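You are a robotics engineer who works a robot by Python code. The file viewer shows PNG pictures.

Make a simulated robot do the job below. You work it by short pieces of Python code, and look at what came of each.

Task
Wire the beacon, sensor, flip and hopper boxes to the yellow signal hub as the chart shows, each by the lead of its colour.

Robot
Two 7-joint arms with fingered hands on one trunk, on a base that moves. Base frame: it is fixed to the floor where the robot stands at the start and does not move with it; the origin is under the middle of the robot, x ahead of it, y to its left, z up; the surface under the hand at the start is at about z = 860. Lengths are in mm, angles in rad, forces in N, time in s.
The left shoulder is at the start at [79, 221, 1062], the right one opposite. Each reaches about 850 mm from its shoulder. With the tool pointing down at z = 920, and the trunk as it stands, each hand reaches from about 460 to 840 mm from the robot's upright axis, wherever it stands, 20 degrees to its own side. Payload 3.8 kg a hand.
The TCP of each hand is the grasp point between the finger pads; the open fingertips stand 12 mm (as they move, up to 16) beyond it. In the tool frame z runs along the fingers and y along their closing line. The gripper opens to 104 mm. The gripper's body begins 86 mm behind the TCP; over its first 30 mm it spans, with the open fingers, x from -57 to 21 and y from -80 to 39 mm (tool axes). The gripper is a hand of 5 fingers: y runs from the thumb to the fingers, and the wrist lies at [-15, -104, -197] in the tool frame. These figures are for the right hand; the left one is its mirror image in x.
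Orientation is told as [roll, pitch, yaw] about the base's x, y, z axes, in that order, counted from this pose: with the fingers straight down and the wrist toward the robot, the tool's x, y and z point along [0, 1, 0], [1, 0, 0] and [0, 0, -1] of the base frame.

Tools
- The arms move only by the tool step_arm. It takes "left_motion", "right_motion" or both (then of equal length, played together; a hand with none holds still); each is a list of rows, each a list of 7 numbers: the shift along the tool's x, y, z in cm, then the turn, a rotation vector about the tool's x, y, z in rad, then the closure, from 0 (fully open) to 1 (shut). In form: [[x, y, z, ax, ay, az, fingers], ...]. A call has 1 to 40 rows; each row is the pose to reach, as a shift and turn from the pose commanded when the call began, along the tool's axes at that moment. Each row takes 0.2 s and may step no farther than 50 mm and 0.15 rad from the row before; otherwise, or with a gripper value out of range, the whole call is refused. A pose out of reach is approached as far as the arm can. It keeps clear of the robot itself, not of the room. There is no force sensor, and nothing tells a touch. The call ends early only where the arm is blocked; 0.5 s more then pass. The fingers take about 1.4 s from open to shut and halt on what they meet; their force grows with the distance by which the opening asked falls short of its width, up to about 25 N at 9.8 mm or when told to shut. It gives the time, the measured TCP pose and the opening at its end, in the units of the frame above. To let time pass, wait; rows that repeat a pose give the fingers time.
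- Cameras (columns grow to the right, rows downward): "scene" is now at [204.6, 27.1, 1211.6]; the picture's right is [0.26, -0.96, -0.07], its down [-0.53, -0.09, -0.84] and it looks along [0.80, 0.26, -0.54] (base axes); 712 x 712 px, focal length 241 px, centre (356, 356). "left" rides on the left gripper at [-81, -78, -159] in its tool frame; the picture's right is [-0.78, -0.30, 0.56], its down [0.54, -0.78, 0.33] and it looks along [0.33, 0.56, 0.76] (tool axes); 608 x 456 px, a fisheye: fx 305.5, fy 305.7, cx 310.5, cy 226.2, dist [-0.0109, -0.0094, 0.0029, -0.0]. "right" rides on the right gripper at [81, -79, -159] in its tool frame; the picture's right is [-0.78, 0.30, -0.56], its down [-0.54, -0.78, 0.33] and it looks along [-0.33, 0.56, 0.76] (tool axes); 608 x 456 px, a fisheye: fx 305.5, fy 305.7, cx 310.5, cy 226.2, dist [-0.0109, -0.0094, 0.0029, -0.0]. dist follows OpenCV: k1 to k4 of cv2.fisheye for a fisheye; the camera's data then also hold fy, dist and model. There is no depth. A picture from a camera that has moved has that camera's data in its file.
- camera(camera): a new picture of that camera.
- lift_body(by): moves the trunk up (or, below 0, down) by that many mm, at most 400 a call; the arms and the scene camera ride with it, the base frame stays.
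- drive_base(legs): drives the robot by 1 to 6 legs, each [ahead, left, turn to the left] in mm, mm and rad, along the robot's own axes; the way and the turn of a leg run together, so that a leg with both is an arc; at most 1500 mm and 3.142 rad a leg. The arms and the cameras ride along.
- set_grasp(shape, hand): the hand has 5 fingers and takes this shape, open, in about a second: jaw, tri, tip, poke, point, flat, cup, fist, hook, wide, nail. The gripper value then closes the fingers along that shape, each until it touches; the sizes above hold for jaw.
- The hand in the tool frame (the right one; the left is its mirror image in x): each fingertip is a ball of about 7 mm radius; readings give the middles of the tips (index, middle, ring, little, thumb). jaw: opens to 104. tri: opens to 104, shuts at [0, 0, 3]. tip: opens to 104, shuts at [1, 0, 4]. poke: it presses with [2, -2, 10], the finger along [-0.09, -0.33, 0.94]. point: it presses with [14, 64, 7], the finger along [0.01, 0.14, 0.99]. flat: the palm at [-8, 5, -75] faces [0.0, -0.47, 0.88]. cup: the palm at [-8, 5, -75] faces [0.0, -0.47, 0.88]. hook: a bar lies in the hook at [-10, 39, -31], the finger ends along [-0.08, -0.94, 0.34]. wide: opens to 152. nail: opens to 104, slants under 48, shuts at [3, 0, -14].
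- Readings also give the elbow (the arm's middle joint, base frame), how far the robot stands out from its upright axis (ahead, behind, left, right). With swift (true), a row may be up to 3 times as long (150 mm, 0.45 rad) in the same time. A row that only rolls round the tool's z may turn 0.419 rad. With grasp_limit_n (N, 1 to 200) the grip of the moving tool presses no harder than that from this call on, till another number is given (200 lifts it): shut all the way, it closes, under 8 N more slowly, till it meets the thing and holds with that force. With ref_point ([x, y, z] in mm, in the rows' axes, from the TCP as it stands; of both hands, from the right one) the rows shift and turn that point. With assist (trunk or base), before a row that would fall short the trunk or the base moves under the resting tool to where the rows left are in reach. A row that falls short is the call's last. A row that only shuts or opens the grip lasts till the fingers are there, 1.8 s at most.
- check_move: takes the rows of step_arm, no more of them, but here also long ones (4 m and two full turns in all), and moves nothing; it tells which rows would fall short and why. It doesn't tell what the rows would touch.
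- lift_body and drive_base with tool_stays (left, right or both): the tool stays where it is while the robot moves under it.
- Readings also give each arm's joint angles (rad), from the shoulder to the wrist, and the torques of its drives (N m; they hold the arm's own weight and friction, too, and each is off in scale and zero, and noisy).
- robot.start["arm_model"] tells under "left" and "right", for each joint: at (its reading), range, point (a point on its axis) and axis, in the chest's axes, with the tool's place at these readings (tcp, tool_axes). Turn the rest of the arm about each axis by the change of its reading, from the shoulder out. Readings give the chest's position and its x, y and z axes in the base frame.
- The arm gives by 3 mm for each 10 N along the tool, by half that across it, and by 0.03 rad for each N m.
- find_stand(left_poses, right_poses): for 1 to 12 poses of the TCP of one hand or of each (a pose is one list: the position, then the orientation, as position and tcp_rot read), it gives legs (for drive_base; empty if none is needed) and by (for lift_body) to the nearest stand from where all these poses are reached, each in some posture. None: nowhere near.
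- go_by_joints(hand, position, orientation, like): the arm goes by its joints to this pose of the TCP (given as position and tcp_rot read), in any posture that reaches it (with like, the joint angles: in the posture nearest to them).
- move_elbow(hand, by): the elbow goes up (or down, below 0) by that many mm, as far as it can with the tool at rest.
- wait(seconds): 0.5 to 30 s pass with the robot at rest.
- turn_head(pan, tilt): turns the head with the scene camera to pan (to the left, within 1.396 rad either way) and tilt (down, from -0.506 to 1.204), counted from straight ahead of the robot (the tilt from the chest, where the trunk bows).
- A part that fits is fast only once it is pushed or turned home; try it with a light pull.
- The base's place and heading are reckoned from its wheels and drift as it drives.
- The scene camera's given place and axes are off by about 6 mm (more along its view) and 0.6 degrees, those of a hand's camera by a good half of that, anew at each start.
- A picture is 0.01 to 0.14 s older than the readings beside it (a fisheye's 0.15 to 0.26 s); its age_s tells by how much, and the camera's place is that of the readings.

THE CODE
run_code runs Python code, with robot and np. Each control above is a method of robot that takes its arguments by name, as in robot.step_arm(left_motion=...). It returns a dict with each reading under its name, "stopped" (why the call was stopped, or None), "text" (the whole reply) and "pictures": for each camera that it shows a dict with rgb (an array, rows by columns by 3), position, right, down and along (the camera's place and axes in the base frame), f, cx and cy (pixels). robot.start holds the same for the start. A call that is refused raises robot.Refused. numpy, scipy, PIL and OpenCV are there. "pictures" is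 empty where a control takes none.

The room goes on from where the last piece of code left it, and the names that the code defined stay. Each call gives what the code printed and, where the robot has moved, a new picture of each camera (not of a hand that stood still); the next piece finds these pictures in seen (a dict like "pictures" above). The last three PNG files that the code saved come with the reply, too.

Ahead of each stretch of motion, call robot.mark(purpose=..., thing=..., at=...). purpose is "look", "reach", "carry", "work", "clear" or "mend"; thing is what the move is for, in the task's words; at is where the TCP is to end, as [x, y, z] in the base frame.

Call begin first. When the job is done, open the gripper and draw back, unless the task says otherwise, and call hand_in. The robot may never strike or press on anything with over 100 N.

Request:
begin()

```text
The code runs in /workdir/runs/start0.
t: 0.0
left_position: [338.8, 418.2, 1218.5]
left_tcp_rot: [0.0, -0.001, 0.0]
left_width: 103.4
left_shape: jaw
left_fingertips: [[-5.6, 58.3, 2.1], [10.7, 58.7, 4.0], [28.1, 60.1, -0.8], [43.5, 57.4, -18.7], [-0.5, -59.3, 2.5]]
left_joint angles: [0.243, 1.707, 1.124, 1.765, 1.785, -2.007, 0.349]
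left_joint torques: [5.54, 10.72, 3.97, -1.45, -0.2, 0.66, 0.04]
left_elbow: [93.7, 506.7, 1127.8]
right_position: [567.7, -5.5, 1167.3]
right_tcp_rot: [0.0, 0.001, 0.001]
right_width: 103.6
right_shape: jaw
right_fingertips: [[5.7, 58.4, 2.8], [-10.6, 58.3, 3.6], [-28.0, 59.8, -0.1], [-43.4, 57.5, -19.0], [0.2, -58.6, 1.4]]
right_joint angles: [2.197, 0.244, -1.148, 1.307, -1.922, 1.834, -2.182]
right_joint torques: [14.17, 1.02, 6.47, -0.71, -0.75, -0.49, -0.01]
right_elbow: [347.9, -266.0, 1182.8]
trunk travel left (down, up): [-150.0, 306.0]
robot x, y, heading: [-4.2, 0.1, 0.004]
stands out: [643.0, 316.0, 569.0, 343.0]
chest position: [41.2, 0.0, 1072.1]
chest axes: [[0.97, 0.0, -0.243], [0.0, 1.0, -0.0001], [0.243, 0.0001, 0.97]]
head pan, tilt: [0.276, 0.33]
at 0 s; pictures: scene, right, left
```

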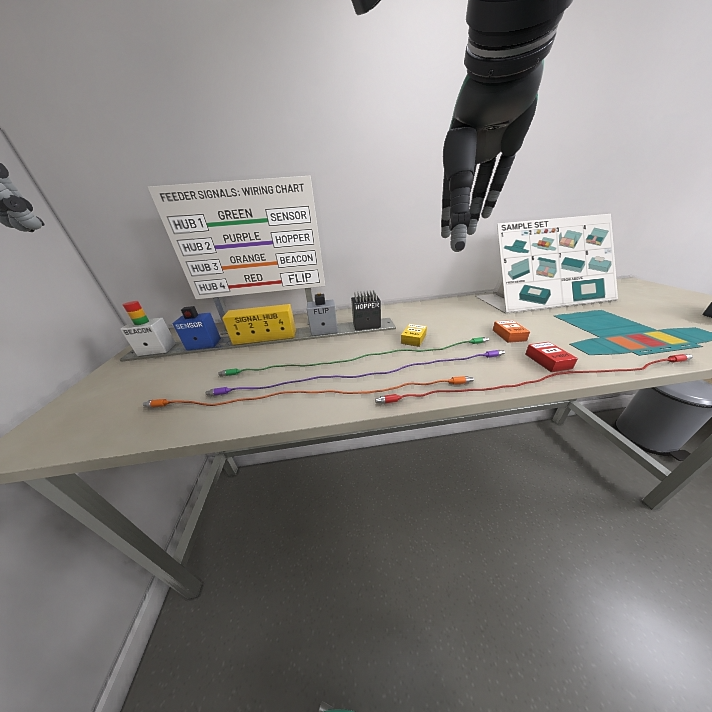

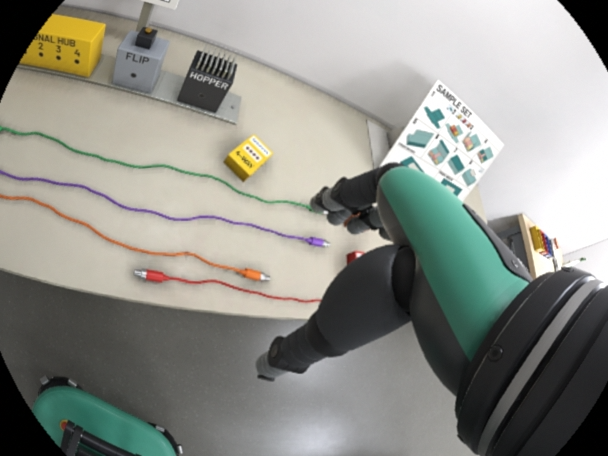

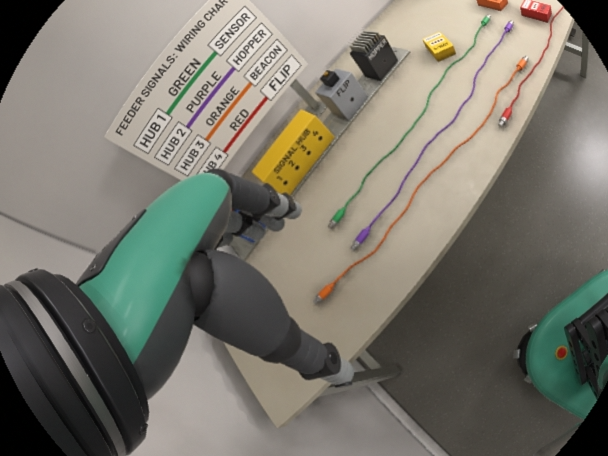

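```python
import numpy as np, cv2, json
from PIL import Image
S=robot.start
print(S.keys())
for k,v in S['pictures'].items():
    print(k,{a:(b if a!='rgb' else b.shape) for a,b in v.items()})
print(S['arm_model'])
def crop(p,box,scale,name):
    im=Image.fromarray(p['rgb']).crop(box)
    im=im.resize((int(im.width*scale),int(im.height*scale)),Image.BICUBIC); im.save(name)
crop(S['pictures']['scene'],(100,160,420,440),4,'a.png')
crop(S['pictures']['scene'],(360,280,712,440),4,'b.png')
crop(S['pictures']['right'],(0,0,360,330),3.5,'c.png')
```

```text
dict_keys(['stopped', 'text', 't', 'left_position', 'left_tcp_rot', 'left_width', 'left_shape', 'left_fingertips', 'left_joint angles', 'left_joint torques', 'left_elbow', 'right_position', 'right_tcp_rot', 'right_width', 'right_shape', 'right_fingertips', 'right_joint angles', 'right_joint torques', 'right_elbow', 'trunk travel left (down, up)', 'robot x, y, heading', 'stands out', 'chest position', 'chest axes', 'head pan, tilt', 'pictures', 'arm_model'])
scene {'position': array([ 204.6,   27.1, 1211.6]), 'right': array([ 0.2647, -0.962 , -0.0662]), 'down': array([-0.5319, -0.0884, -0.8422]), 'along': array([ 0.8044,  0.2582, -0.5351]), 'f': 241.0, 'cx': 356.0, 'cy': 356.0, 'age_s': 0.043, 'rgb': (712, 712, 3)}
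right {'position': array([ 488.6,   77.2, 1325.7]), 'right': array([ 0.2967, -0.7764,  0.5561]), 'down': array([-0.7776, -0.5344, -0.3313]), 'along': array([ 0.5544, -0.3341, -0.7622]), 'f': 305.5, 'cx': 310.5, 'cy': 226.2, 'fy': 305.7, 'dist': array([-0.0109, -0.0094,  0.0029, -0.    ]), 'model': 'fisheye', 'age_s': 0.238, 'rgb': (456, 608, 3)}
left {'position': array([ 260.1,  337.1, 1376.6]), 'right': array([-0.2978, -0.7755, -0.5568]), 'down': array([-0.7765,  0.536 , -0.3313]), 'along': array([ 0.5555,  0.3337, -0.7616]), 'f': 305.5, 'cx': 310.5, 'cy': 226.2, 'fy': 305.7, 'dist': array([-0.0109, -0.0094,  0.0029, -0.    ]), 'model': 'fisheye', 'age_s': 0.197, 'rgb': (456, 608, 3)}
{'left': {'at': [0.2433, 1.70676, 1.12329, 1.76418, 1.78547, -2.00643, 0.34872], 'range': [[-1.15192, 2.96706], [-0.40143, 2.56563], [-2.56563, 2.56563], [0.03491, 2.51327], [-2.86234, 2.86234], [-2.00713, 2.00713], [-3.00197, 3.00197]], 'point': [[39.7, 152.0, 0.2], [39.6, 221.0, 0.2], [36.8, 307.8, 11.8], [36.1, 506.7, 67.4], [58.1, 502.2, 174.1], [104.3, 432.9, 381.0], [147.0, 432.9, 346.5]], 'axis': [[0.0, -1.0, -0.0001], [0.9705, 0.0, 0.2411], [0.0327, -0.9908, -0.1317], [0.9783, 0.0587, -0.1987], [-0.207, 0.3105, -0.9278], [-0.2154, -0.9395, -0.2664], [-0.7778, 0.0002, 0.6285]], 'slides': [False, False, False, False, False, False, False], 'tcp': [253.5, 417.9, 215.1], 'tool_axes': [[0.0007, 1.0, 0.0006], [0.97, -0.0008, 0.243], [0.243, 0.0004, -0.97]]}, 'right': {'at': [2.19807, 0.24452, -1.14843, 1.3069, -1.92143, 1.83452, -2.18096], 'range': [[-1.15192, 2.96706], [-0.40143, 2.56563], [-2.56563, 2.56563], [0.03491, 2.51327], [-2.86234, 2.86234], [-2.00713, 2.00713], [-3.00197, 3.00197]], 'point': [[39.7, -152.2, 0.2], [39.7, -221.2, 0.2], [108.5, -242.4, 50.1], [267.2, -265.8, 180.2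], [305.3, -196.5, 255.2], [337.7, -20.0, 387.8], [380.4, -20.0, 353.2]], 'axis': [[0.0, -1.0, -0.0001], [0.5872, 0.0001, -0.8095], [0.7854, -0.2421, 0.5697], [-0.6159, -0.3978, 0.68], [0.145, 0.7912, 0.5941], [-0.5156, 0.5729, -0.6371], [0.7774, 0.0003, -0.629]], 'slides': [False, False, False, False, False, False, False], 'tcp': [486.8, -5.0, 221.7], 'tool_axes': [[-0.0003, 1.0, 0.0001], [0.9702, 0.0002, 0.2424], [0.2424, 0.0002, -0.9702]]}}
at 0 s; pictures: a.png, b.png, c.png
```

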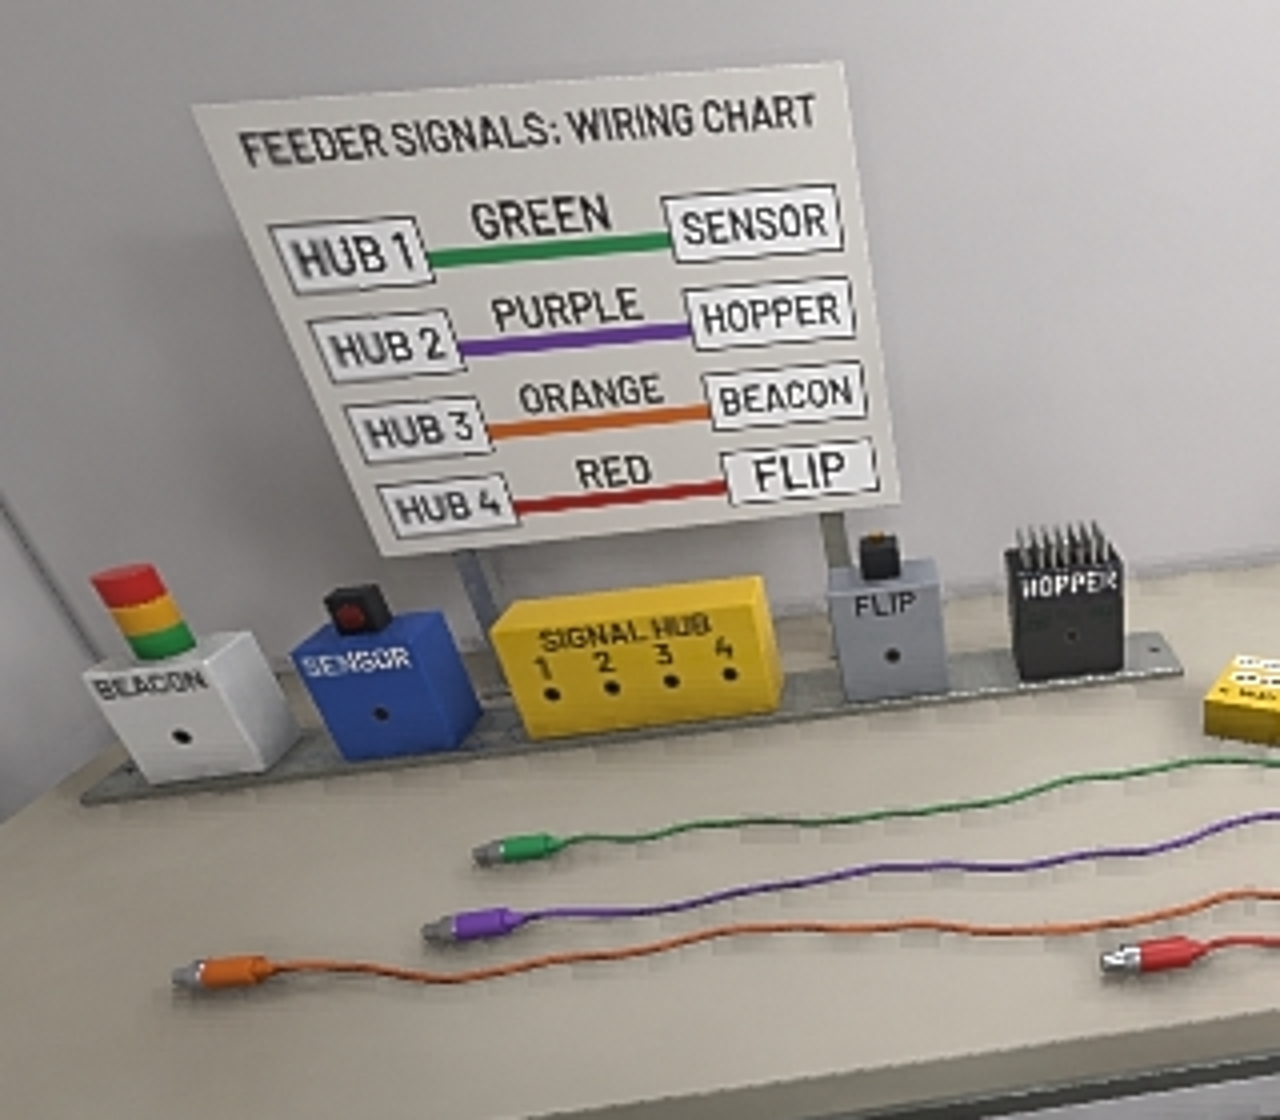

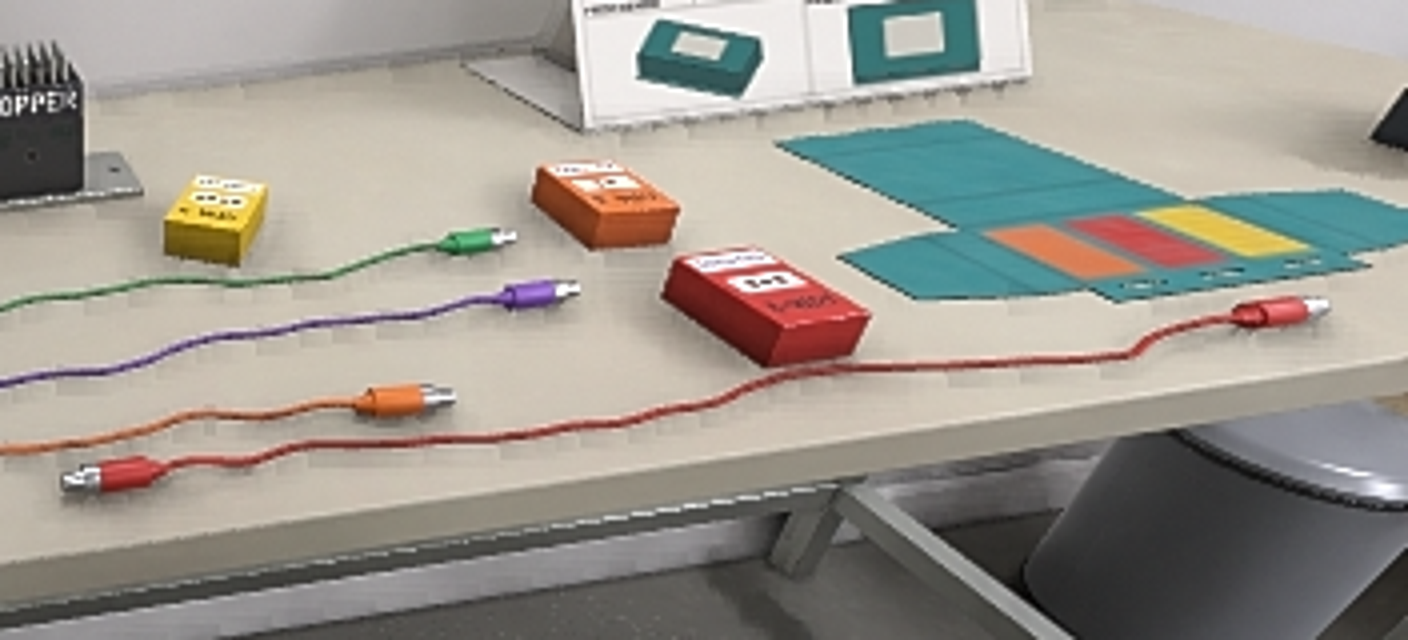

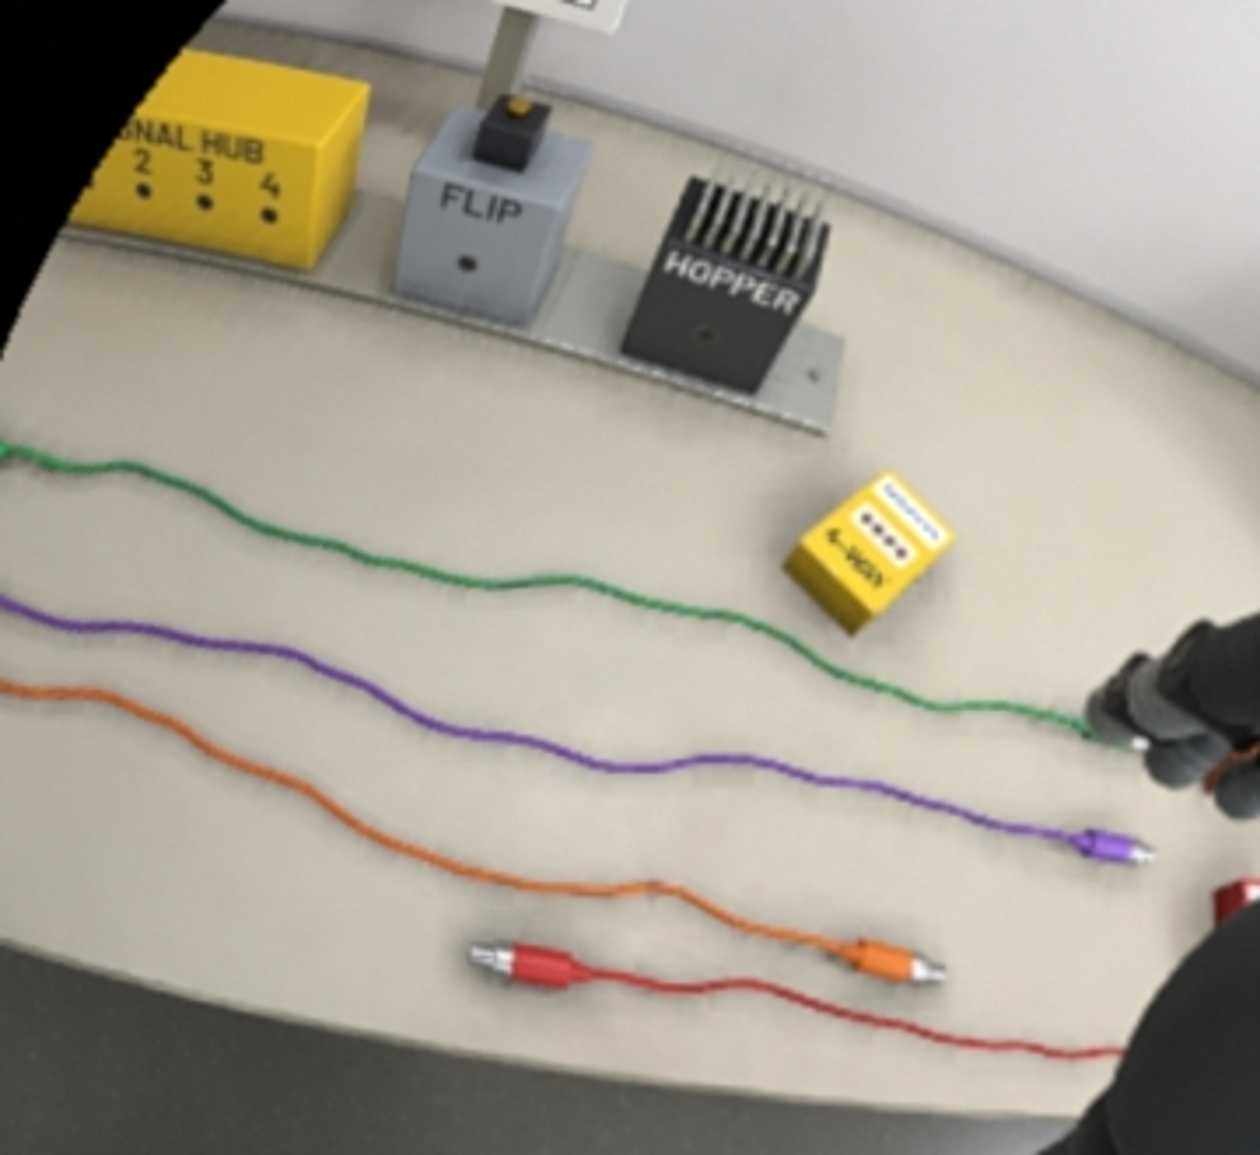

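```python
from scipy.spatial.transform import Rotation as Rot
from scipy.optimize import least_squares
def ray(p,u,v):
    if p.get('model')=='fisheye':
        x=(u-p['cx'])/p['f']; y=(v-p['cy'])/p['fy']; r=np.hypot(x,y); k=p['dist']
        th=r
        for i in range(20):
            th=r/(1+k[0]*th**2+k[1]*th**4+k[2]*th**6+k[3]*th**8)
        s=np.sin(th)/r if r>1e-9 else 1
        d=x*s*p['right']+y*s*p['down']+np.cos(th)*p['along']
    else:
        d=(u-p['cx'])/p['f']*p['right']+(v-p['cy'])/p['f']*p['down']+p['along']
    return np.array(p['position'],float),d/np.linalg.norm(d)
def proj(p,X):
    X=np.array(X,float); d=X-p['position']; x=d@p['right']; y=d@p['down']; z=d@p['along']
    if p.get('model')=='fisheye':
        r=np.hypot(x,y); th=np.arctan2(r,z); k=p['dist']
        t=th*(1+k[0]*th**2+k[1]*th**4+k[2]*th**6+k[3]*th**8)
        return np.stack([p['cx']+p['f']*t*x/r,p['cy']+p['fy']*t*y/r],-1)
    return np.stack([p['cx']+p['f']*x/z,p['cy']+p['f']*y/z],-1)
def onz(p,u,v,z):
    o,d=ray(p,u,v); return o+d*(z-o[2])/d[2]
def tri(obs):
    A=np.zeros((3,3));b=np.zeros(3);rs=[ray(*o) for o in obs]
    for o,d in rs:
        M=np.eye(3)-np.outer(d,d);A+=M;b+=M@o
    X=np.linalg.solve(A,b)
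    return X,[round(float(np.linalg.norm(np.cross(X-o,d))),1) for o,d in rs]
np.set_printoptions(precision=1,suppress=True,linewidth=160)
P0=S['pictures']
crop(P0['left'],(230,20,430,320),5,'a.png')
crop(P0['left'],(400,0,600,150),6,'b.png')
crop(P0['right'],(120,180,380,320),5.5,'c.png')
```

```text
at 0 s; pictures: a.png, b.png, c.png
```

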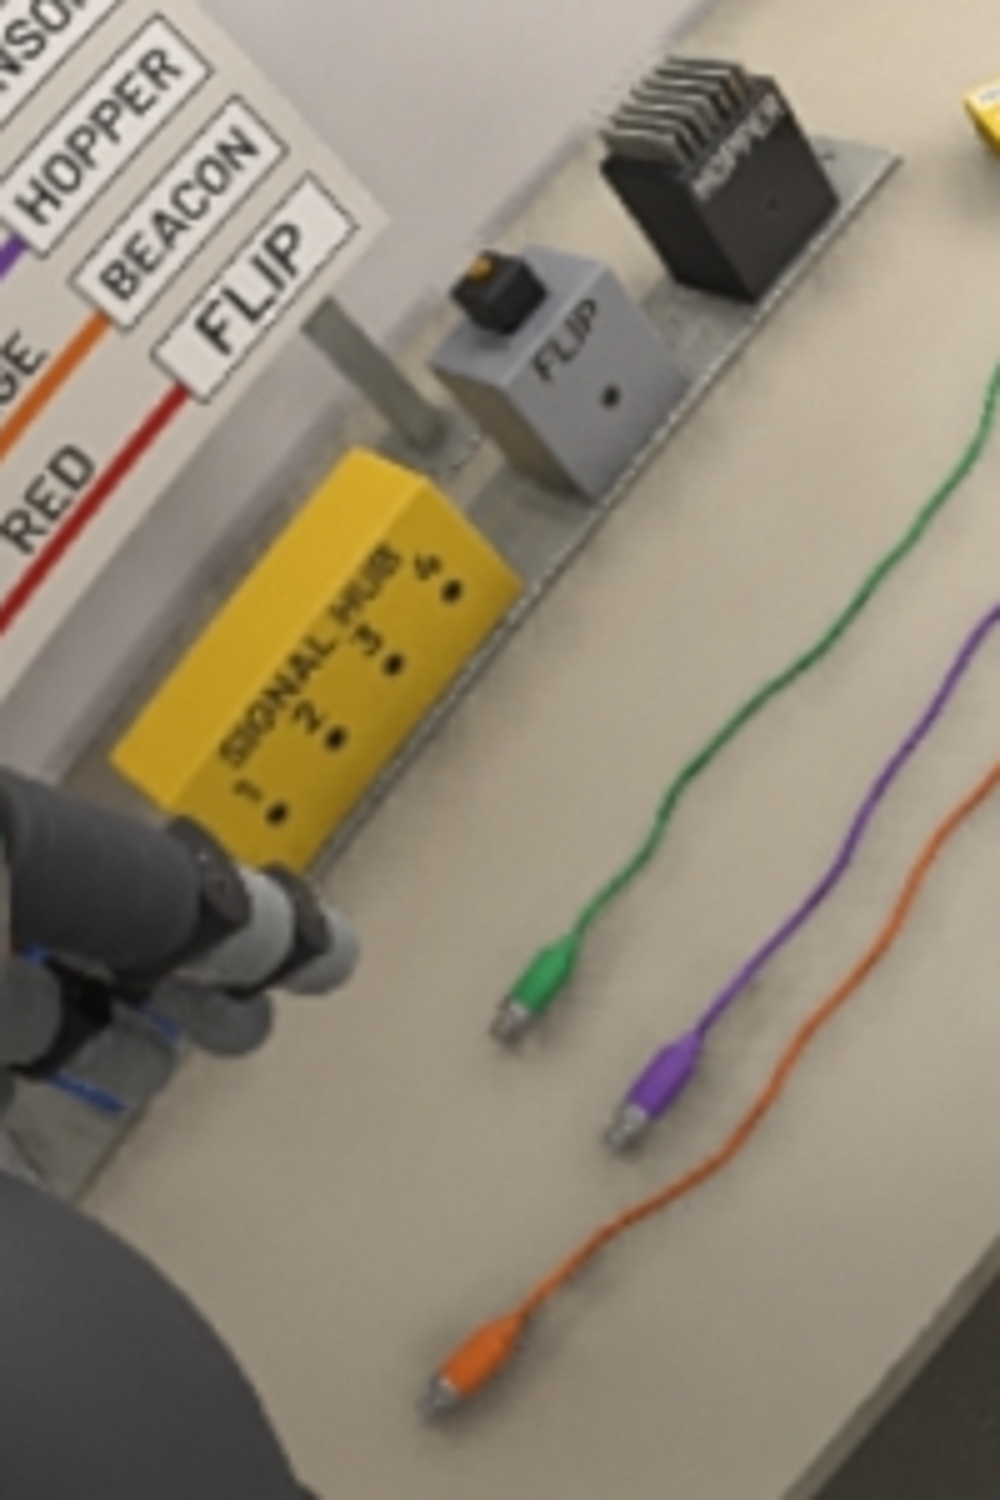

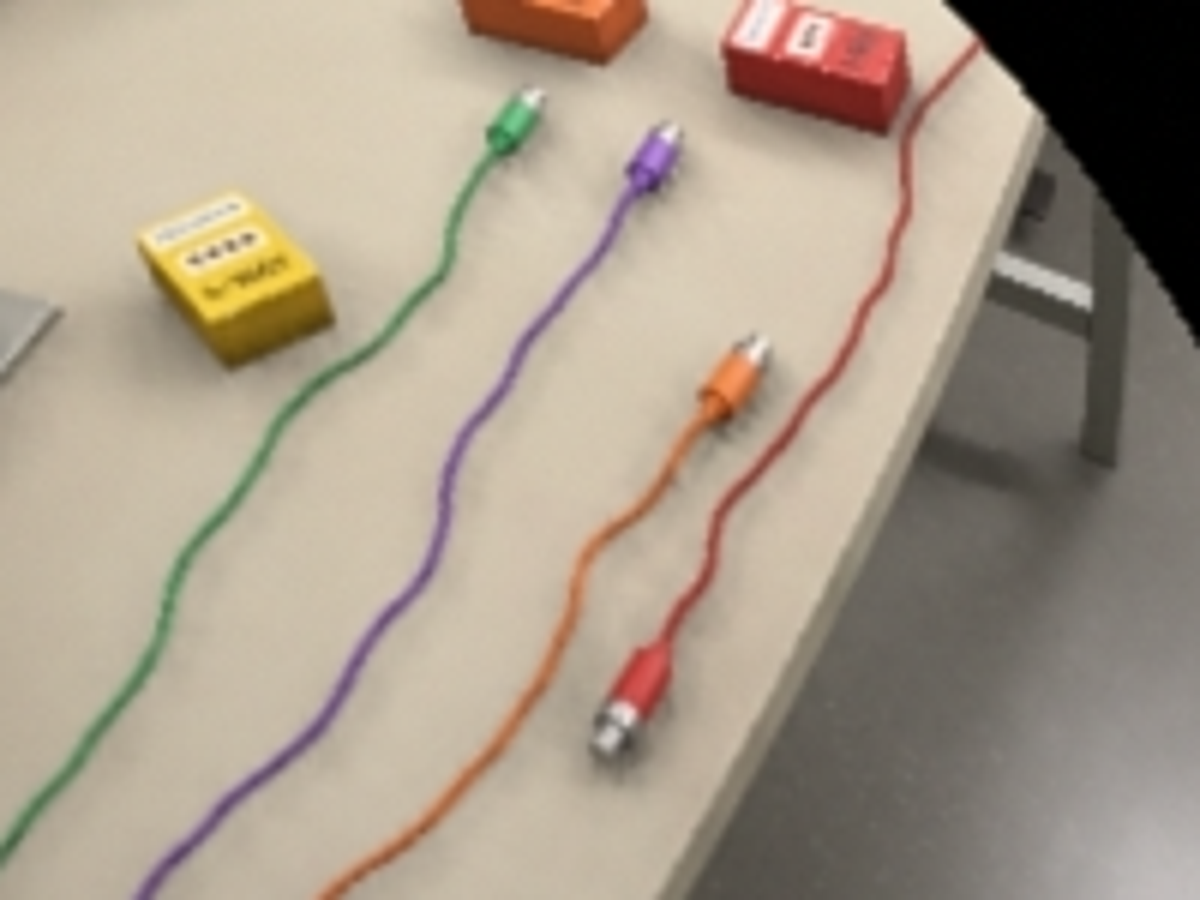

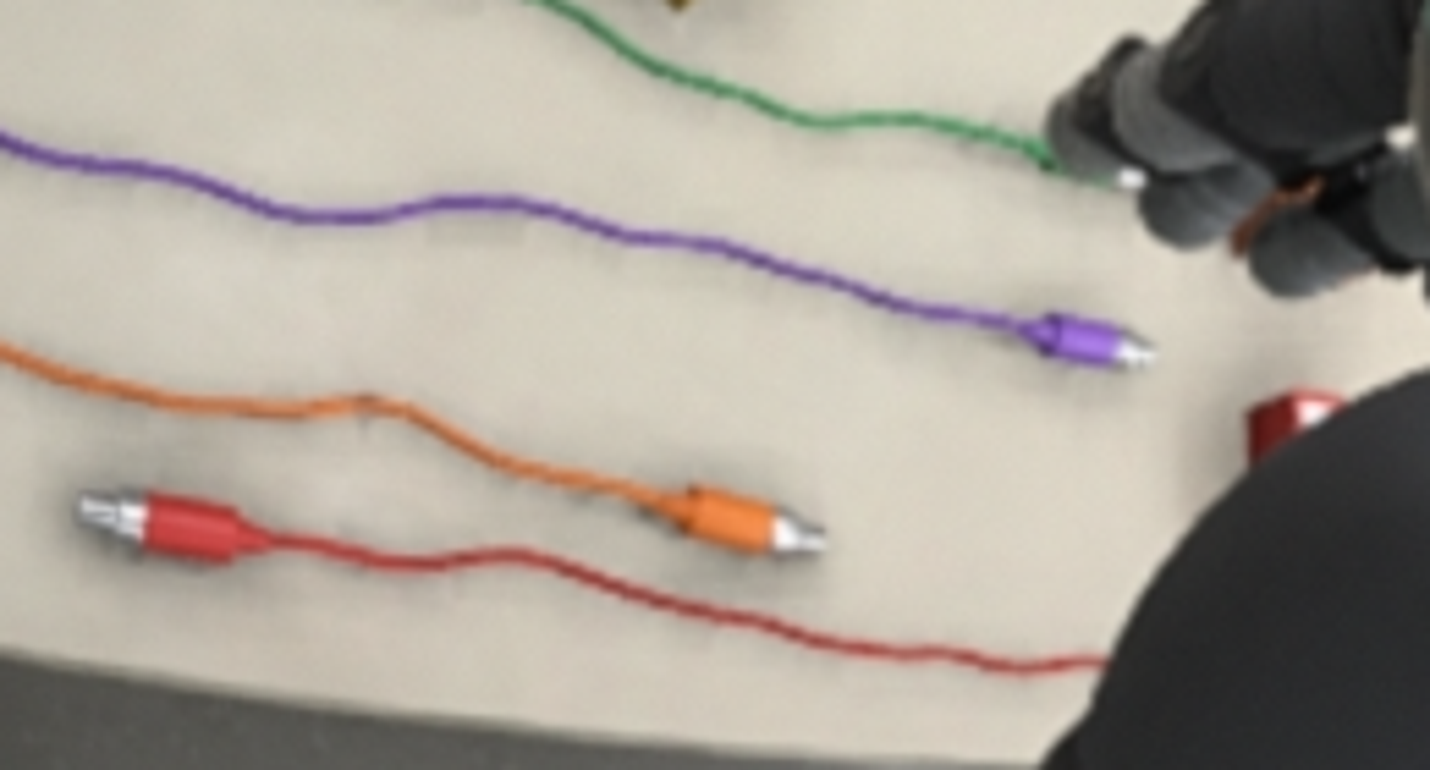

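```python
sc,L0,R0=P0['scene'],P0['left'],P0['right']
sA=lambda a,b:(sc,100+a/4,160+b/4)
sB=lambda a,b:(sc,360+a/4,280+b/4)
rC=lambda a,b:(R0,a/3.5,b/3.5)
lA=lambda a,b:(L0,230+a/5,20+b/5)
lB=lambda a,b:(L0,400+a/6,b/6)
rD=lambda a,b:(R0,120+a/5.5,180+b/5.5)
obs={'h1':[sA(552,694),lA(277,813)],
'h2':[sA(611,688),lA(335,738),rC(144,190)],
'h3':[sA(671,681),lA(393,665),rC(205,202)],
'h4':[sA(730,674),lA(452,592),rC(269,215)],
'flip':[sA(892,656),lA(611,397),rC(467,263)],
'hop':[sA(1071,635),lA(772,204),rC(705,334)],
'gL':[sA(527,848),lA(544,980)],
'pL':[sA(482,923),lA(662,1083)],
'oL':[sA(228,971),lA(477,1360)],
'gR':[sB(470,242),lB(514,124)],
'pR':[sB(530,295),lB(654,160),rD(1083,341)],
'oR':[sB(397,402),lB(731,382),rD(733,522)],
'rL':[sB(127,473),lB(640,682),rD(190,527)],
'railR':[sA(1183,672),lA(902,159),rC(826,433)],
'hubTR':[sA(762,604),lA(421,477),rC(320,146)],
'hubBR':[sA(777,708),lA(523,584),rC(311,267)],
}
for k,v in obs.items(): print(k,*tri(v))
for k,o in {'rR':sB(1275,313),'rRtip':sB(1328,305),'rRback':sB(1235,317),'rLtip':sB(62,481),'rLback':sB(165,466),'oLtip':sA(173,978),'oLback':sA(275,968),'gLtip':sA(474,856),'pLtip':sA(423,931)}.items():
    print(k,onz(*o,868))
for k,o in {'edge1':(sc,0,473),'edge2':(sc,350,420),'edge3':(sc,700,372),'corner':(sc,124,348),'railL':sA(82,803),'redbox':sB(770,366),'redbox2':sB(852,355),'redbox3':sB(665,298),'ybox':sB(240,265),'ybox2':sB(165,255),'obox':sB(595,249),'obox2':sB(535,203)}.items():
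    print(k,onz(*o,860))
```

```text
h1 [740.1 564.5 904.9] [6.8, 6.8]
h2 [767.1 529.4 899.3] [9.1, 5.9, 4.6]
h3 [784.3 488.  898.8] [8.0, 5.1, 4.3]
h4 [800.4 445.9 899.4] [7.3, 4.7, 4.4]
flip [847.3 328.9 899.3] [6.5, 4.2, 4.5]
hop [901.3 197.6 899.1] [4.7, 3.3, 3.7]
gL [605.8 493.6 865.6] [6.2, 6.2]
pL [534.9 467.2 865.7] [5.7, 5.7]
oL [471.2 581.8 867.5] [7.6, 7.6]
gR [ 860.8 -122.   864.1] [0.3, 0.3]
pR [ 802.3 -151.9  859.4] [0.9, 2.6, 2.0]
oR [675.6 -61.8 858.4] [0.6, 1.3, 1.4]
rL [587.7  78.6 861. ] [2.3, 2.6, 3.0]
railR [932.2 111.7 855.4] [3.6, 4.1, 4.9]
hubTR [816.3 419.2 951.9] [4.7, 3.5, 3.5]
hubBR [813.5 420.1 864.2] [7.0, 4.6, 4.4]
rR [ 832.3 -533.7  868. ]
rRtip [ 846.1 -565.2  868. ]
rRback [ 824.4 -511.6  868. ]
rLtip [564.5 108.2 868. ]
rLback [585.9  58.4 868. ]
oLtip [451.2 606.5 868. ]
oLback [469.7 554.3 868. ]
gLtip [581. 518. 868.]
pLtip [512.9 493.4 868. ]
edge1 [269.1 707.  860. ]
edge2 [509.5 147.2 860. ]
edge3 [ 792.9 -547.8  860. ]
corner [654.4 968.5 860. ]
railL [591.  890.9 860. ]
redbox [ 743.6 -263.6  860. ]
redbox2 [ 762.6 -309.9  860. ]
redbox3 [ 811.1 -229.5  860. ]
ybox [812.2  31.4 860. ]
ybox2 [818.4  84.3 860. ]
obox [ 870.9 -203.2  860. ]
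obox2 [ 938.3 -177.7  860. ]
at 0 s; pictures: none, as the robot has not moved
```

```python
# bundle adjust the three start cameras with priors
def pert(p,x):
    q=dict(p); R=Rot.from_rotvec(x[3:]).as_matrix()
    q['position']=p['position']+x[:3]
    for k in('right','down','along'): q[k]=R@p[k]
    return q
cams=[sc,L0,R0]; keys=list(obs)
X0=np.array([tri(obs[k])[0] for k in keys])
def res(x):
    cs=[pert(c,x[6*i:6*i+6]) for i,c in enumerate(cams)]; X=x[18:].reshape(-1,3); r=[]
    for k,Xk in zip(keys,X):
        for (p,u,v) in obs[k]:
            i=[j for j,c in enumerate(cams) if c is p][0]
            r+=list((proj(cs[i],Xk)-[u,v])/0.4)
    for i,(a,b) in enumerate([(4,.007),(2.2,.004),(2.2,.004)]):
        r+=list(x[6*i:6*i+3]/a)+list(x[6*i+3:6*i+6]/b)
    return np.array(r)
sol=least_squares(res,np.r_[np.zeros(18),X0.ravel()],x_scale='jac')
print(sol.cost); print(np.round(sol.x[:18].reshape(3,6)*[1,1,1,57.3,57.3,57.3],2))
XB=dict(zip(keys,sol.x[18:].reshape(-1,3)))
d=XB['h1']-XB['hop']; PSI=np.arctan2(-d[0],d[1]); print('psi',PSI)
U=np.array([np.cos(PSI),np.sin(PSI),0]);V=np.array([-np.sin(PSI),np.cos(PSI),0]);Z=np.array([0,0,1.])
uv=lambda X:np.array([X@U,X@V,X[2]])
xy=lambda u,v,z:u*U+v*V+z*Z
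for k in keys: print(k,XB[k],uv(XB[k]))
scb,Lb,Rb=[pert(c,sol.x[6*i:6*i+6]) for i,c in enumerate(cams)]
def onu(p,a,b,u):
    o,d=ray(p,a,b); return o+d*(u-o@U)/(d@U)
uf=uv(XB['h3'])[0]
for k,o in {'sensor':sA(380,713),'beacon':sA(182,737),'beaconTL':sA(84,676),'sensorTL':sA(292,651)}.items(): print(k,uv(onu(scb,o[1],o[2],uf)))
o=sA(128,575);print('lamp top',uv(onu(scb,o[1],o[2],uf+30)))
X,e=tri([(scb,)+sA(900,503)[1:],(Lb,)+lA(391,217)[1:],(Rb,)+rC(617,33)[1:]]);print('chartBR',uv(X),e)
for k,o in {'chartTR':sA(843,61),'chartTL':sA(192,106),'chartBL':sA(384,557)}.items(): print(k,uv(onu(scb,o[1],o[2],X@U)))
for k,o in {'edge1':(sc,0,473),'edge2':(sc,350,420),'edge3':(sc,700,372),'corner':(sc,124,348),'redbox':sB(770,366),'redbox2':sB(852,355),'redbox3':sB(665,298),'ybox':sB(240,265),'ybox2':sB(165,255),'obox':sB(595,249),'obox2':sB(535,203),'rR':sB(1275,313)}.items():
    print(k,uv(onz(scb,o[1],o[2],858 if k!='rR' else 866)))
for k,o in {'legL':(sc,190,594),'legR':(sc,650,505),'legLback':(sc,232,474),'wallL1':(sc,100,712),'wallL2':(sc,175,575)}.items():
    print(k,uv(onz(scb,o[1],o[2],0)))
```

```text
26.091729462511204
[[ 7.   5.9  0.5  0.2 -0.1 -0.8]
 [-2.2  0.5  0.7 -0.2 -0.2  0.1]
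 [ 0.1 -2.3 -0.8  0.1  0.2  0.1]]
psi 0.3878234706692504
h1 [747.  563.8 906.5] [904.7 239.4 906.5]
h2 [765.2 523.6 905. ] [906.4 195.4 905. ]
h3 [782.2 482.8 904.2] [906.7 151.2 904.2]
h4 [798.2 441.2 904.5] [905.8 106.6 904.5]
flip [844.8 325.4 904.2] [905.1 -18.2 904.2]
hop [897.5 195.3 904. ] [ 904.7 -158.6  904. ]
gL [608.9 490.7 870.9] [749.2 224.  870.9]
pL [537.3 463.9 872.4] [672.8 226.3 872.4]
oL [474.3 576.7 875.2] [657.2 354.5 875.2]
gR [ 862.9 -123.   867.1] [ 752.3 -440.1  867.1]
pR [ 796.1 -148.5  867.2] [ 680.8 -438.5  867.2]
oR [670.5 -58.8 867.7] [ 598.5 -308.1  867.7]
rL [584.5  79.3 870.4] [ 571.1 -147.6  870.4]
railR [928.1 110.3 860.8] [ 900.9 -248.9  860.8]
hubTR [812.8 415.2 956.7] [909.5  77.  956.7]
hubBR [810.6 415.5 870.2] [907.5  78.1 870.2]
sensor [906.7 365.4 906.5]
beacon [906.7 505.9 906. ]
beaconTL [906.7 543.5 960.8]
sensorTL [906.7 403.1 961.9]
lamp top [ 936.7  501.5 1019.3]
chartBR [1036.7  -40.   985. ] [2.5, 0.8, 1.8]
chartTR [1036.7  -40.2 1286.4]
chartTL [1036.7  381.  1287.4]
chartBL [1036.7  383.9  985.5]
edge1 [539.1 560.9 858. ]
edge2 [540.4 -57.2 858. ]
edge3 [ 527.9 -810.9  858. ]
corner [1006.4  655.7  858. ]
redbox [ 594.8 -530.1  858. ]
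redbox2 [ 594.1 -580.3  858. ]
redbox3 [ 671.1 -525.4  858. ]
ybox [ 776.4 -284.4  858. ]
ybox2 [ 803.4 -237.8  858. ]
obox [ 737.3 -524.8  858. ]
obox2 [ 810.2 -528.   858. ]
rR [ 570.  -813.8  866. ]
legL [593.5 624.5   0. ]
legR [  591.3 -1329.1     0. ]
legLback [1081.4  611.9    0. ]
wallL1 [359.5 778.7   0. ]
wallL2 [663.3 712.7   0. ]
at 0 s; pictures: none, as the robot has not moved
```

```python
crop(sc,(0,430,300,712),4,'a.png')
AM=S['arm_model']
def fk(h,q,full=False):
    m=AM[h]; R=np.eye(3); t=np.zeros(3); pts=[]
    for i in range(7):
        a=np.array(m['axis'][i]);a=a/np.linalg.norm(a);p=np.array(m['point'][i])
        pts.append(R@p+t)
        Ri=Rot.from_rotvec(a*(q[i]-m['at'][i])).as_matrix()
        t=R@(p-Ri@p)+t; R=R@Ri
    T=R@np.array(m['tcp'])+t; RT=R@np.array(m['tool_axes']).T
    return (T,RT,pts) if full else (T,RT)
RZ0=np.array([[0,1,0],[1,0,0],[0,0,-1.]]).T
def rpy2R(r): return Rot.from_euler('xyz',r).as_matrix()@RZ0
def R2rpy(R): return Rot.from_matrix(R@RZ0.T).as_euler('xyz')
def ik(h,Tc,Rc,q0,w=0.02):
    rg=np.array(AM[h]['range']); mid=rg.mean(1); hw=(rg[:,1]-rg[:,0])/2
    def f(q):
        T,R=fk(h,q)
        return np.r_[(T-Tc)/100,Rot.from_matrix(R@Rc.T).as_rotvec(),w*((q-mid)/hw)**4]
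    s=least_squares(f,np.clip(q0,rg[:,0]+1e-3,rg[:,1]-1e-3),bounds=(rg[:,0],rg[:,1]),max_nfev=60)
    r=f(s.x)
    return s.x,np.linalg.norm(r[:3])*100,np.linalg.norm(r[3:6]),np.min(np.minimum(s.x-rg[:,0],rg[:,1]-s.x))
CP=np.array([45.4,0,1072.1]); CA=np.array(S['chest axes']).T
def ikb(h,T,R,q0,dz=0): return ik(h,CA.T@(np.array(T,float)-CP-[0,0,dz]),CA.T@R,q0)
def toolR(yaw,th,h):
    # th: fingers lean toward the index side (the plug's nose)
    s=1 if h=='right' else -1
    return Rot.from_euler('z',yaw).as_matrix()@RZ0@Rot.from_euler('y',s*th).as_matrix()
qR=np.array(S['right_joint angles']);qL=np.array(S['left_joint angles'])
np.set_printoptions(precision=2,suppress=True,linewidth=170)
import time
for dz in (0,150):
  for yaw,z,xs in((0,872,(450,600)),(-np.pi/2,904,(600,700,780)),(-np.pi,872,(450,600))):
    for x in xs:
        out=[]
        for y in(-450,-300,-150,0,150,300):
            q,e,er,m=ikb('right',[x,y,z],toolR(yaw,0.15,'right'),qR,dz)
            out.append('%5.2f'%m if e<1 and er<.01 else '  -- ')
        print(dz,round(yaw,2),x,out)
```

```text
0 0 450 [' 0.02', ' 0.14', ' 0.05', ' 0.24', ' 0.47', '  -- ']
0 0 600 [' 0.01', ' 0.54', ' 0.62', ' 0.78', ' 0.42', '  -- ']
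0 -1.57 600 [' 0.32', ' 0.27', ' 0.27', ' 0.18', '  -- ', '  -- ']
0 -1.57 700 [' 0.47', ' 0.35', ' 0.27', '  -- ', '  -- ', '  -- ']
0 -1.57 780 ['  -- ', '  -- ', '  -- ', '  -- ', '  -- ', '  -- ']
0 -3.14 450 ['  -- ', '  -- ', '  -- ', '  -- ', '  -- ', '  -- ']
0 -3.14 600 ['  -- ', '  -- ', '  -- ', '  -- ', '  -- ', '  -- ']
150 0 450 [' 0.06', ' 0.27', ' 0.19', ' 0.28', ' 0.41', '  -- ']
150 0 600 ['  -- ', ' 0.67', ' 0.50', ' 0.49', ' 0.36', '  -- ']
150 -1.57 600 [' 0.53', ' 0.40', ' 0.36', ' 0.24', '  -- ', '  -- ']
150 -1.57 700 [' 0.68', ' 0.51', ' 0.42', '  -- ', '  -- ', '  -- ']
150 -1.57 780 ['  -- ', '  -- ', '  -- ', '  -- ', '  -- ', '  -- ']
150 -3.14 450 ['  -- ', '  -- ', '  -- ', '  -- ', '  -- ', '  -- ']
150 -3.14 600 ['  -- ', '  -- ', '  -- ', '  -- ', '  -- ', '  -- ']
at 0 s; pictures: a.png
```

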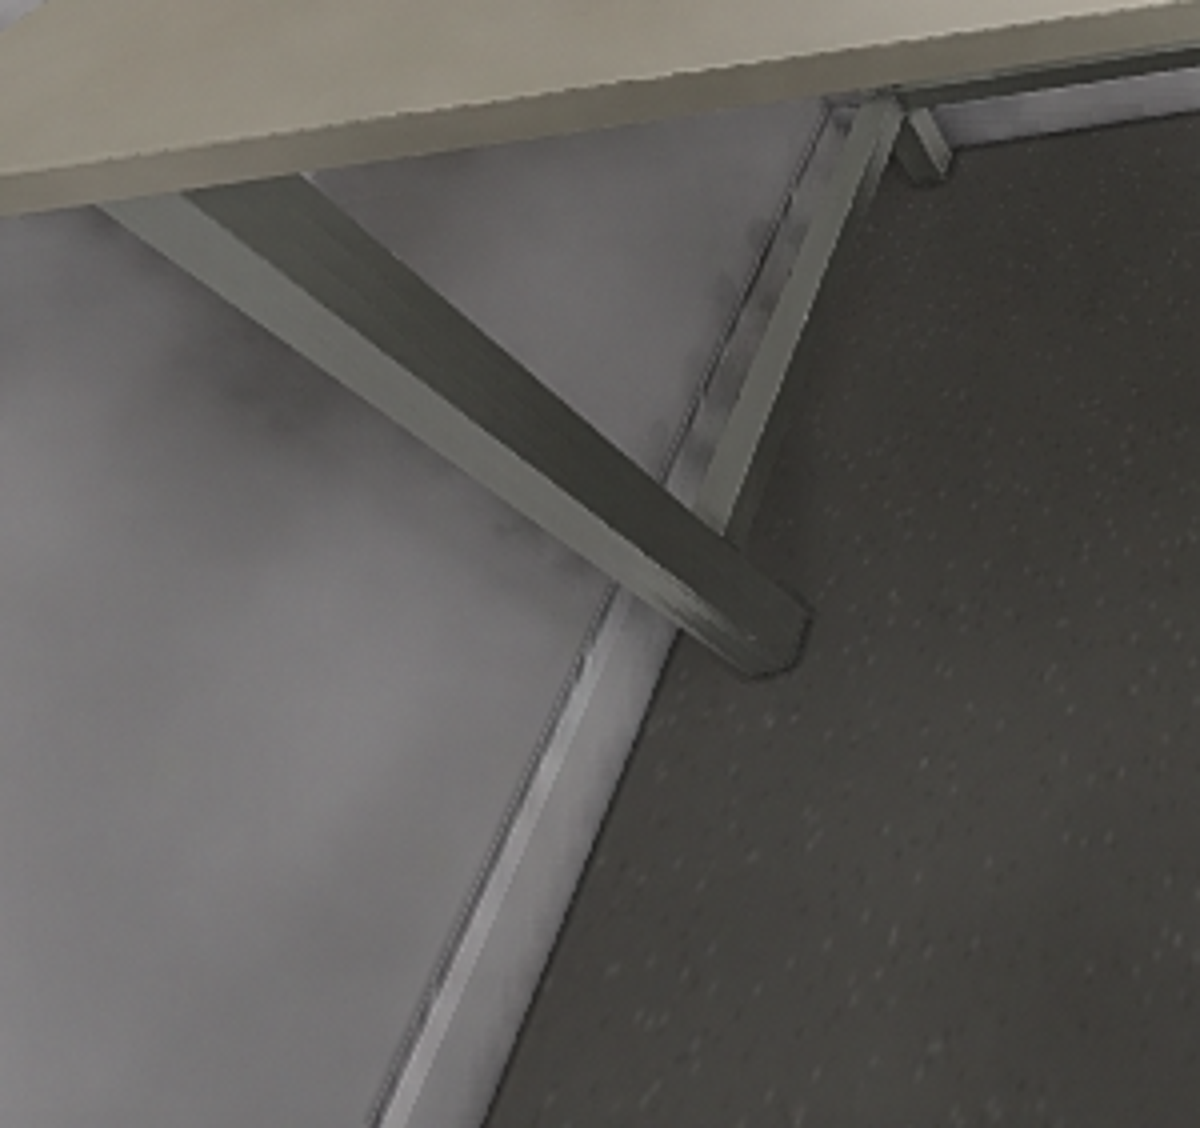

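```python
for o in [(121,712),(170,588)]: print(uv(onz(scb,*o,0)))
def rows_for(T0,R0,poses):
    out=[]
    for T,R,g in poses:
        out.append(list(R0.T@(np.array(T,float)-T0)/10)+list(Rot.from_matrix(R0.T@R).as_rotvec())+[float(g)])
    return [[float(a) for a in r] for r in out]
def toolR(yaw,th,h,roll=0):
    s=1 if h=='right' else -1
    # yaw of the hand; th lean of the fingers toward the nose; roll about the plug axis (wrist toward upright)
    return Rot.from_euler('z',yaw).as_matrix()@Rot.from_euler('y',roll).as_matrix()@RZ0@Rot.from_euler('y',s*th).as_matrix()
T0=np.array(S['right_position']);Rr0=rpy2R(S['right_tcp_rot'])
t=time.time()
r=robot.check_move(right_motion=rows_for(T0,Rr0,[([450,-50,875],toolR(0,.16,'right'),0),([500,-50,950],toolR(-.8,.16,'right'),0),([620,50,904],toolR(-np.pi/2,.16,'right'),0),([620,180,904],toolR(-np.pi/2,.16,'right'),0)]))
print(time.time()-t); print(r)
for roll in (0,.35):
  for dz in (0,120):
    for x in (560,620,680):
        out=[]
        for y in(-150,-50,50,120,200):
            q,e,er,m=ikb('right',[x,y,904],toolR(-np.pi/2,0.16,'right',roll),qR,dz)
            out.append('%5.2f'%m if e<1 and er<.01 else '  -- ')
        print(roll,dz,x,out,q)
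```

```text
[350.85 714.77   0.  ]
[623.92 712.5    0.  ]
0.9806778430938721
{'stopped': None, 'text': 'right hand would fall short: row 4 (row 4: joint 2, 6 at its end (1 is at the shoulder); short by 130.0 mm and 0.017 rad; no clear posture reaches the last pose from here; it does with the base 141.0 mm ahead and 141.0 to the left; with assist the robot looks for a place from which the rows are in reach)\nright fingertips at the last pose, as now bent (base frame): [[626.0, 123.0, 903.0], [609.0, 122.0, 899.0], [592.0, 122.0, 901.0], [574.0, 124.0, 917.0], [620.0, 240.0, 903.0]]', 'right hand would fall short': 'row 4 (row 4: joint 2, 6 at its end (1 is at the shoulder); short by 130.0 mm and 0.017 rad; no clear posture reaches the last pose from here; it does with the base 141.0 mm ahead and 141.0 to the left; with assist the robot looks for a place from which the rows are in reach)', 'right fingertips at the last pose, as now bent (base frame)': [[626.0, 123.0, 903.0], [609.0, 122.0, 899.0], [592.0, 122.0, 901.0], [574.0, 124.0, 917.0], [620.0, 240.0, 903.0]], 'pictures': {}}
0 0 560 [' 0.27', ' 0.26', ' 0.14', '  -- ', '  -- '] [ 1.93 -0.4  -1.57  0.85 -1.88  1.81 -0.4 ]
0 0 620 [' 0.28', ' 0.23', ' 0.00', '  -- ', '  -- '] [ 1.91 -0.4  -1.57  0.72 -1.98  1.66 -0.52]
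0 0 680 [' 0.27', ' 0.18', '  -- ', '  -- ', '  -- '] [ 1.88 -0.4  -1.57  0.61 -2.07  1.48 -0.62]
0 120 560 [' 0.34', ' 0.32', ' 0.15', '  -- ', '  -- '] [ 1.63 -0.4  -1.57  0.83 -2.14  1.71 -0.37]
0 120 620 [' 0.35', ' 0.30', '  -- ', '  -- ', '  -- '] [ 1.64 -0.4  -1.57  0.7  -2.2   1.54 -0.48]
0 120 680 [' 0.37', ' 0.13', '  -- ', '  -- ', '  -- '] [ 1.63 -0.4  -1.57  0.57 -2.25  1.34 -0.57]
0.35 0 560 [' 0.39', ' 0.41', ' 0.39', ' 0.20', '  -- '] [ 1.95 -0.4  -1.57  0.74 -1.7   1.73 -0.39]
0.35 0 620 [' 0.40', ' 0.40', ' 0.33', ' 0.00', '  -- '] [ 1.93 -0.4  -1.57  0.61 -1.77  1.58 -0.51]
0.35 0 680 [' 0.41', ' 0.38', '  -- ', '  -- ', '  -- '] [ 1.9  -0.4  -1.57  0.49 -1.83  1.4  -0.61]
0.35 120 560 [' 0.49', ' 0.50', ' 0.44', ' 0.20', '  -- '] [ 1.67 -0.4  -1.57  0.74 -1.96  1.62 -0.36]
0.35 120 620 [' 0.51', ' 0.50', ' 0.33', ' 0.00', '  -- '] [ 1.67 -0.4  -1.57  0.6  -1.98  1.44 -0.48]
0.35 120 680 [' 0.53', ' 0.49', '  -- ', '  -- ', '  -- '] [ 1.66 -0.4  -1.57  0.48 -2.02  1.24 -0.58]
at 0 s; pictures: scene
```

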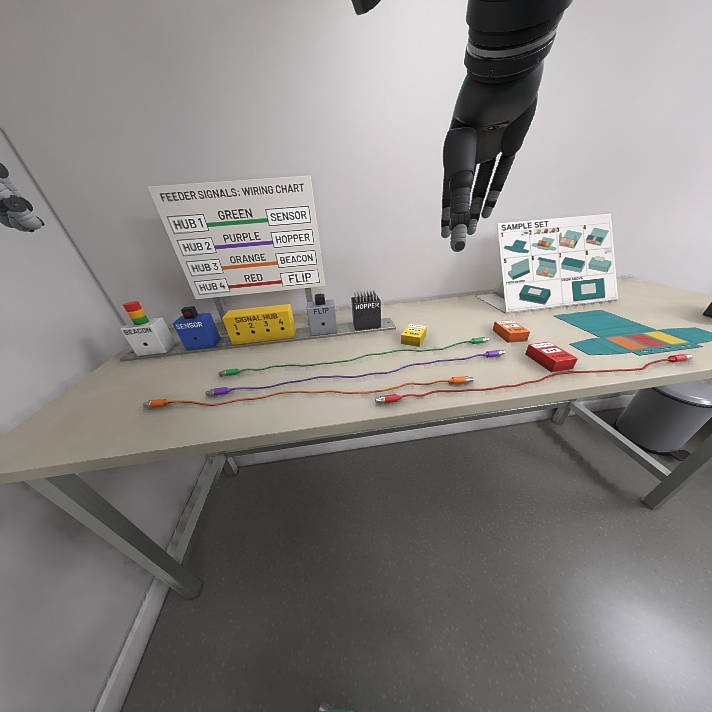

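```python
def skew(a): return np.array([[0,-a[2],a[1]],[a[2],0,-a[0]],[-a[1],a[0],0]])
MD={}
for h in AM:
    m=AM[h];A=np.array(m['axis']);A/=np.linalg.norm(A,axis=1)[:,None]
    MD[h]=dict(A=A,P=np.array(m['point']),K=[skew(a) for a in A],at=np.array(m['at']),rg=np.array(m['range']),T=np.array(m['tcp']),R=Rot.from_matrix(np.array(m['tool_axes']).T).as_matrix())
def fkj(h,q):
    m=MD[h];R=np.eye(3);t=np.zeros(3);ps=[];ax=[]
    for i in range(7):
        p=m['P'][i];K=m['K'][i];a=q[i]-m['at'][i]
        ps.append(R@p+t);ax.append(R@m['A'][i])
        Ri=np.eye(3)+np.sin(a)*K+(1-np.cos(a))*K@K
        t=R@(p-Ri@p)+t;R=R@Ri
    T=R@m['T']+t;ps=np.array(ps);ax=np.array(ax)
    return T,R@m['R'],np.vstack([np.cross(ax,T-ps).T/300,ax.T]),ps
def logR(R):
    w=np.array([R[2,1]-R[1,2],R[0,2]-R[2,0],R[1,0]-R[0,1]])/2;s=np.linalg.norm(w);c=(np.trace(R)-1)/2
    return w*(np.arctan2(s,c)/s) if s>1e-9 else w
def ik2(h,Tc,Rc,q0,n=60):
    rg=MD[h]['rg'];q=np.array(q0,float)
    for it in range(n):
        T,R,J,ps=fkj(h,q);e=np.r_[(Tc-T)/300,logR(Rc@R.T)]
        lo=q-rg[:,0];hi=rg[:,1]-q
        g=(np.exp(-lo/.25)-np.exp(-hi/.25))*(.3 if it<n-10 else 0)
        Jp=J.T@np.linalg.inv(J@J.T+1e-3*np.eye(6))
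        dq=Jp@e+(np.eye(7)-np.linalg.pinv(J)@J)@g
        dq*=min(1,.4/(np.abs(dq).max()+1e-9)); q=np.clip(q+dq,rg[:,0],rg[:,1])
    T,R,J,ps=fkj(h,q)
    ok=np.linalg.norm(T-Tc)<1.5 and np.linalg.norm(logR(Rc@R.T))<.01
    return q,(np.min(np.minimum(q-rg[:,0],rg[:,1]-q)) if ok else -1),ps
def ikr(h,T,R,dz=0,q0=None):
    if q0 is None: q0=[1.6,.4,-1.2,1.3,-1.9,1.6,-1.2] if h=='right' else [1.6,.4,1.2,1.3,1.9,-1.6,1.2]
    q,m,ps=ik2(h,CA.T@(np.array(T,float)-CP-[0,0,dz]),CA.T@R,q0)
    return q,m,ps@CA.T+CP+[0,0,dz]
ys=(-500,-400,-300,-200,-100,0,75,150,225);print(ys)
for dz in (0,150,280):
    for nm,yaw,z,xs in(('pick',0,874,(300,370,440,510,580)),('plug',-np.pi/2,904,(560,620,680,730))):
        for x in xs:
            o=[ikr('right',[x,y,z],toolR(yaw,.16,'right',0 if nm=='pick' else .2),dz)[1] for y in ys]
            print(dz,nm,x,' '.join('%5.2f'%m if m>=0 else '  -- ' for m in o))
```

```text
(-500, -400, -300, -200, -100, 0, 75, 150, 225)
0 pick 300   --    --    --    --    --    --   0.08  0.31  0.09
0 pick 370   --   0.08   --    --    --   0.01  0.21  0.42  0.19
0 pick 440   --   0.20  0.11  0.01  0.04  0.20  0.39  0.48  0.24
0 pick 510   --   0.24  0.35  0.26  0.29  0.43  0.60  0.50  0.24
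0 pick 580   --   0.20  0.54  0.54  0.57  0.70  0.71  0.46  0.19
0 plug 560  0.34  0.29  0.29  0.32  0.35  0.33  0.23   --    -- 
0 plug 620  0.42  0.36  0.35  0.35  0.34  0.30  0.07   --    -- 
0 plug 680  0.50  0.43  0.39  0.37  0.33  0.09   --    --    -- 
0 plug 730   --   0.48  0.42  0.37   --    --    --    --    -- 
150 pick 300  0.36  0.15   --    --    --   0.01  0.22  0.25  0.08
150 pick 370   --   0.27  0.05   --    --   0.15  0.34  0.36  0.16
150 pick 440   --   0.44  0.24  0.15  0.16  0.27  0.38  0.43  0.20
150 pick 510   --   0.34  0.47  0.38  0.29  0.35  0.42  0.44  0.20
150 pick 580   --   0.22  0.67  0.51  0.42  0.44  0.49  0.40  0.13
150 plug 560  0.62  0.51  0.45  0.44  0.44  0.41  0.23   --    -- 
150 plug 620  0.66  0.56  0.50  0.47  0.45  0.37  0.03   --    -- 
150 plug 680  0.72  0.63  0.55  0.50  0.46   --    --    --    -- 
150 plug 730   --   0.39  0.59  0.49   --    --    --    --    -- 
280 pick 300  0.51   --    --    --    --    --   0.11  0.17  0.06
280 pick 370  0.53   --    --    --    --    --   0.12  0.20  0.11
280 pick 440   --   0.35  0.20   --    --   0.02  0.15  0.23  0.12
280 pick 510   --   0.54  0.31  0.08  0.00  0.11  0.21  0.29  0.08
280 pick 580   --   0.14  0.52  0.26  0.17  0.23  0.31  0.26   -- 
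280 plug 560  0.66  0.62  0.64  0.58  0.53  0.41  0.10   --    -- 
280 plug 620  0.75  0.70  0.70  0.63  0.57  0.21   --    --    -- 
280 plug 680   --   0.61  0.75  0.63  0.16   --    --    --    -- 
280 plug 730   --    --    --    --    --    --    --    --    --
at 0 s; pictures: none, as the robot has not moved
```

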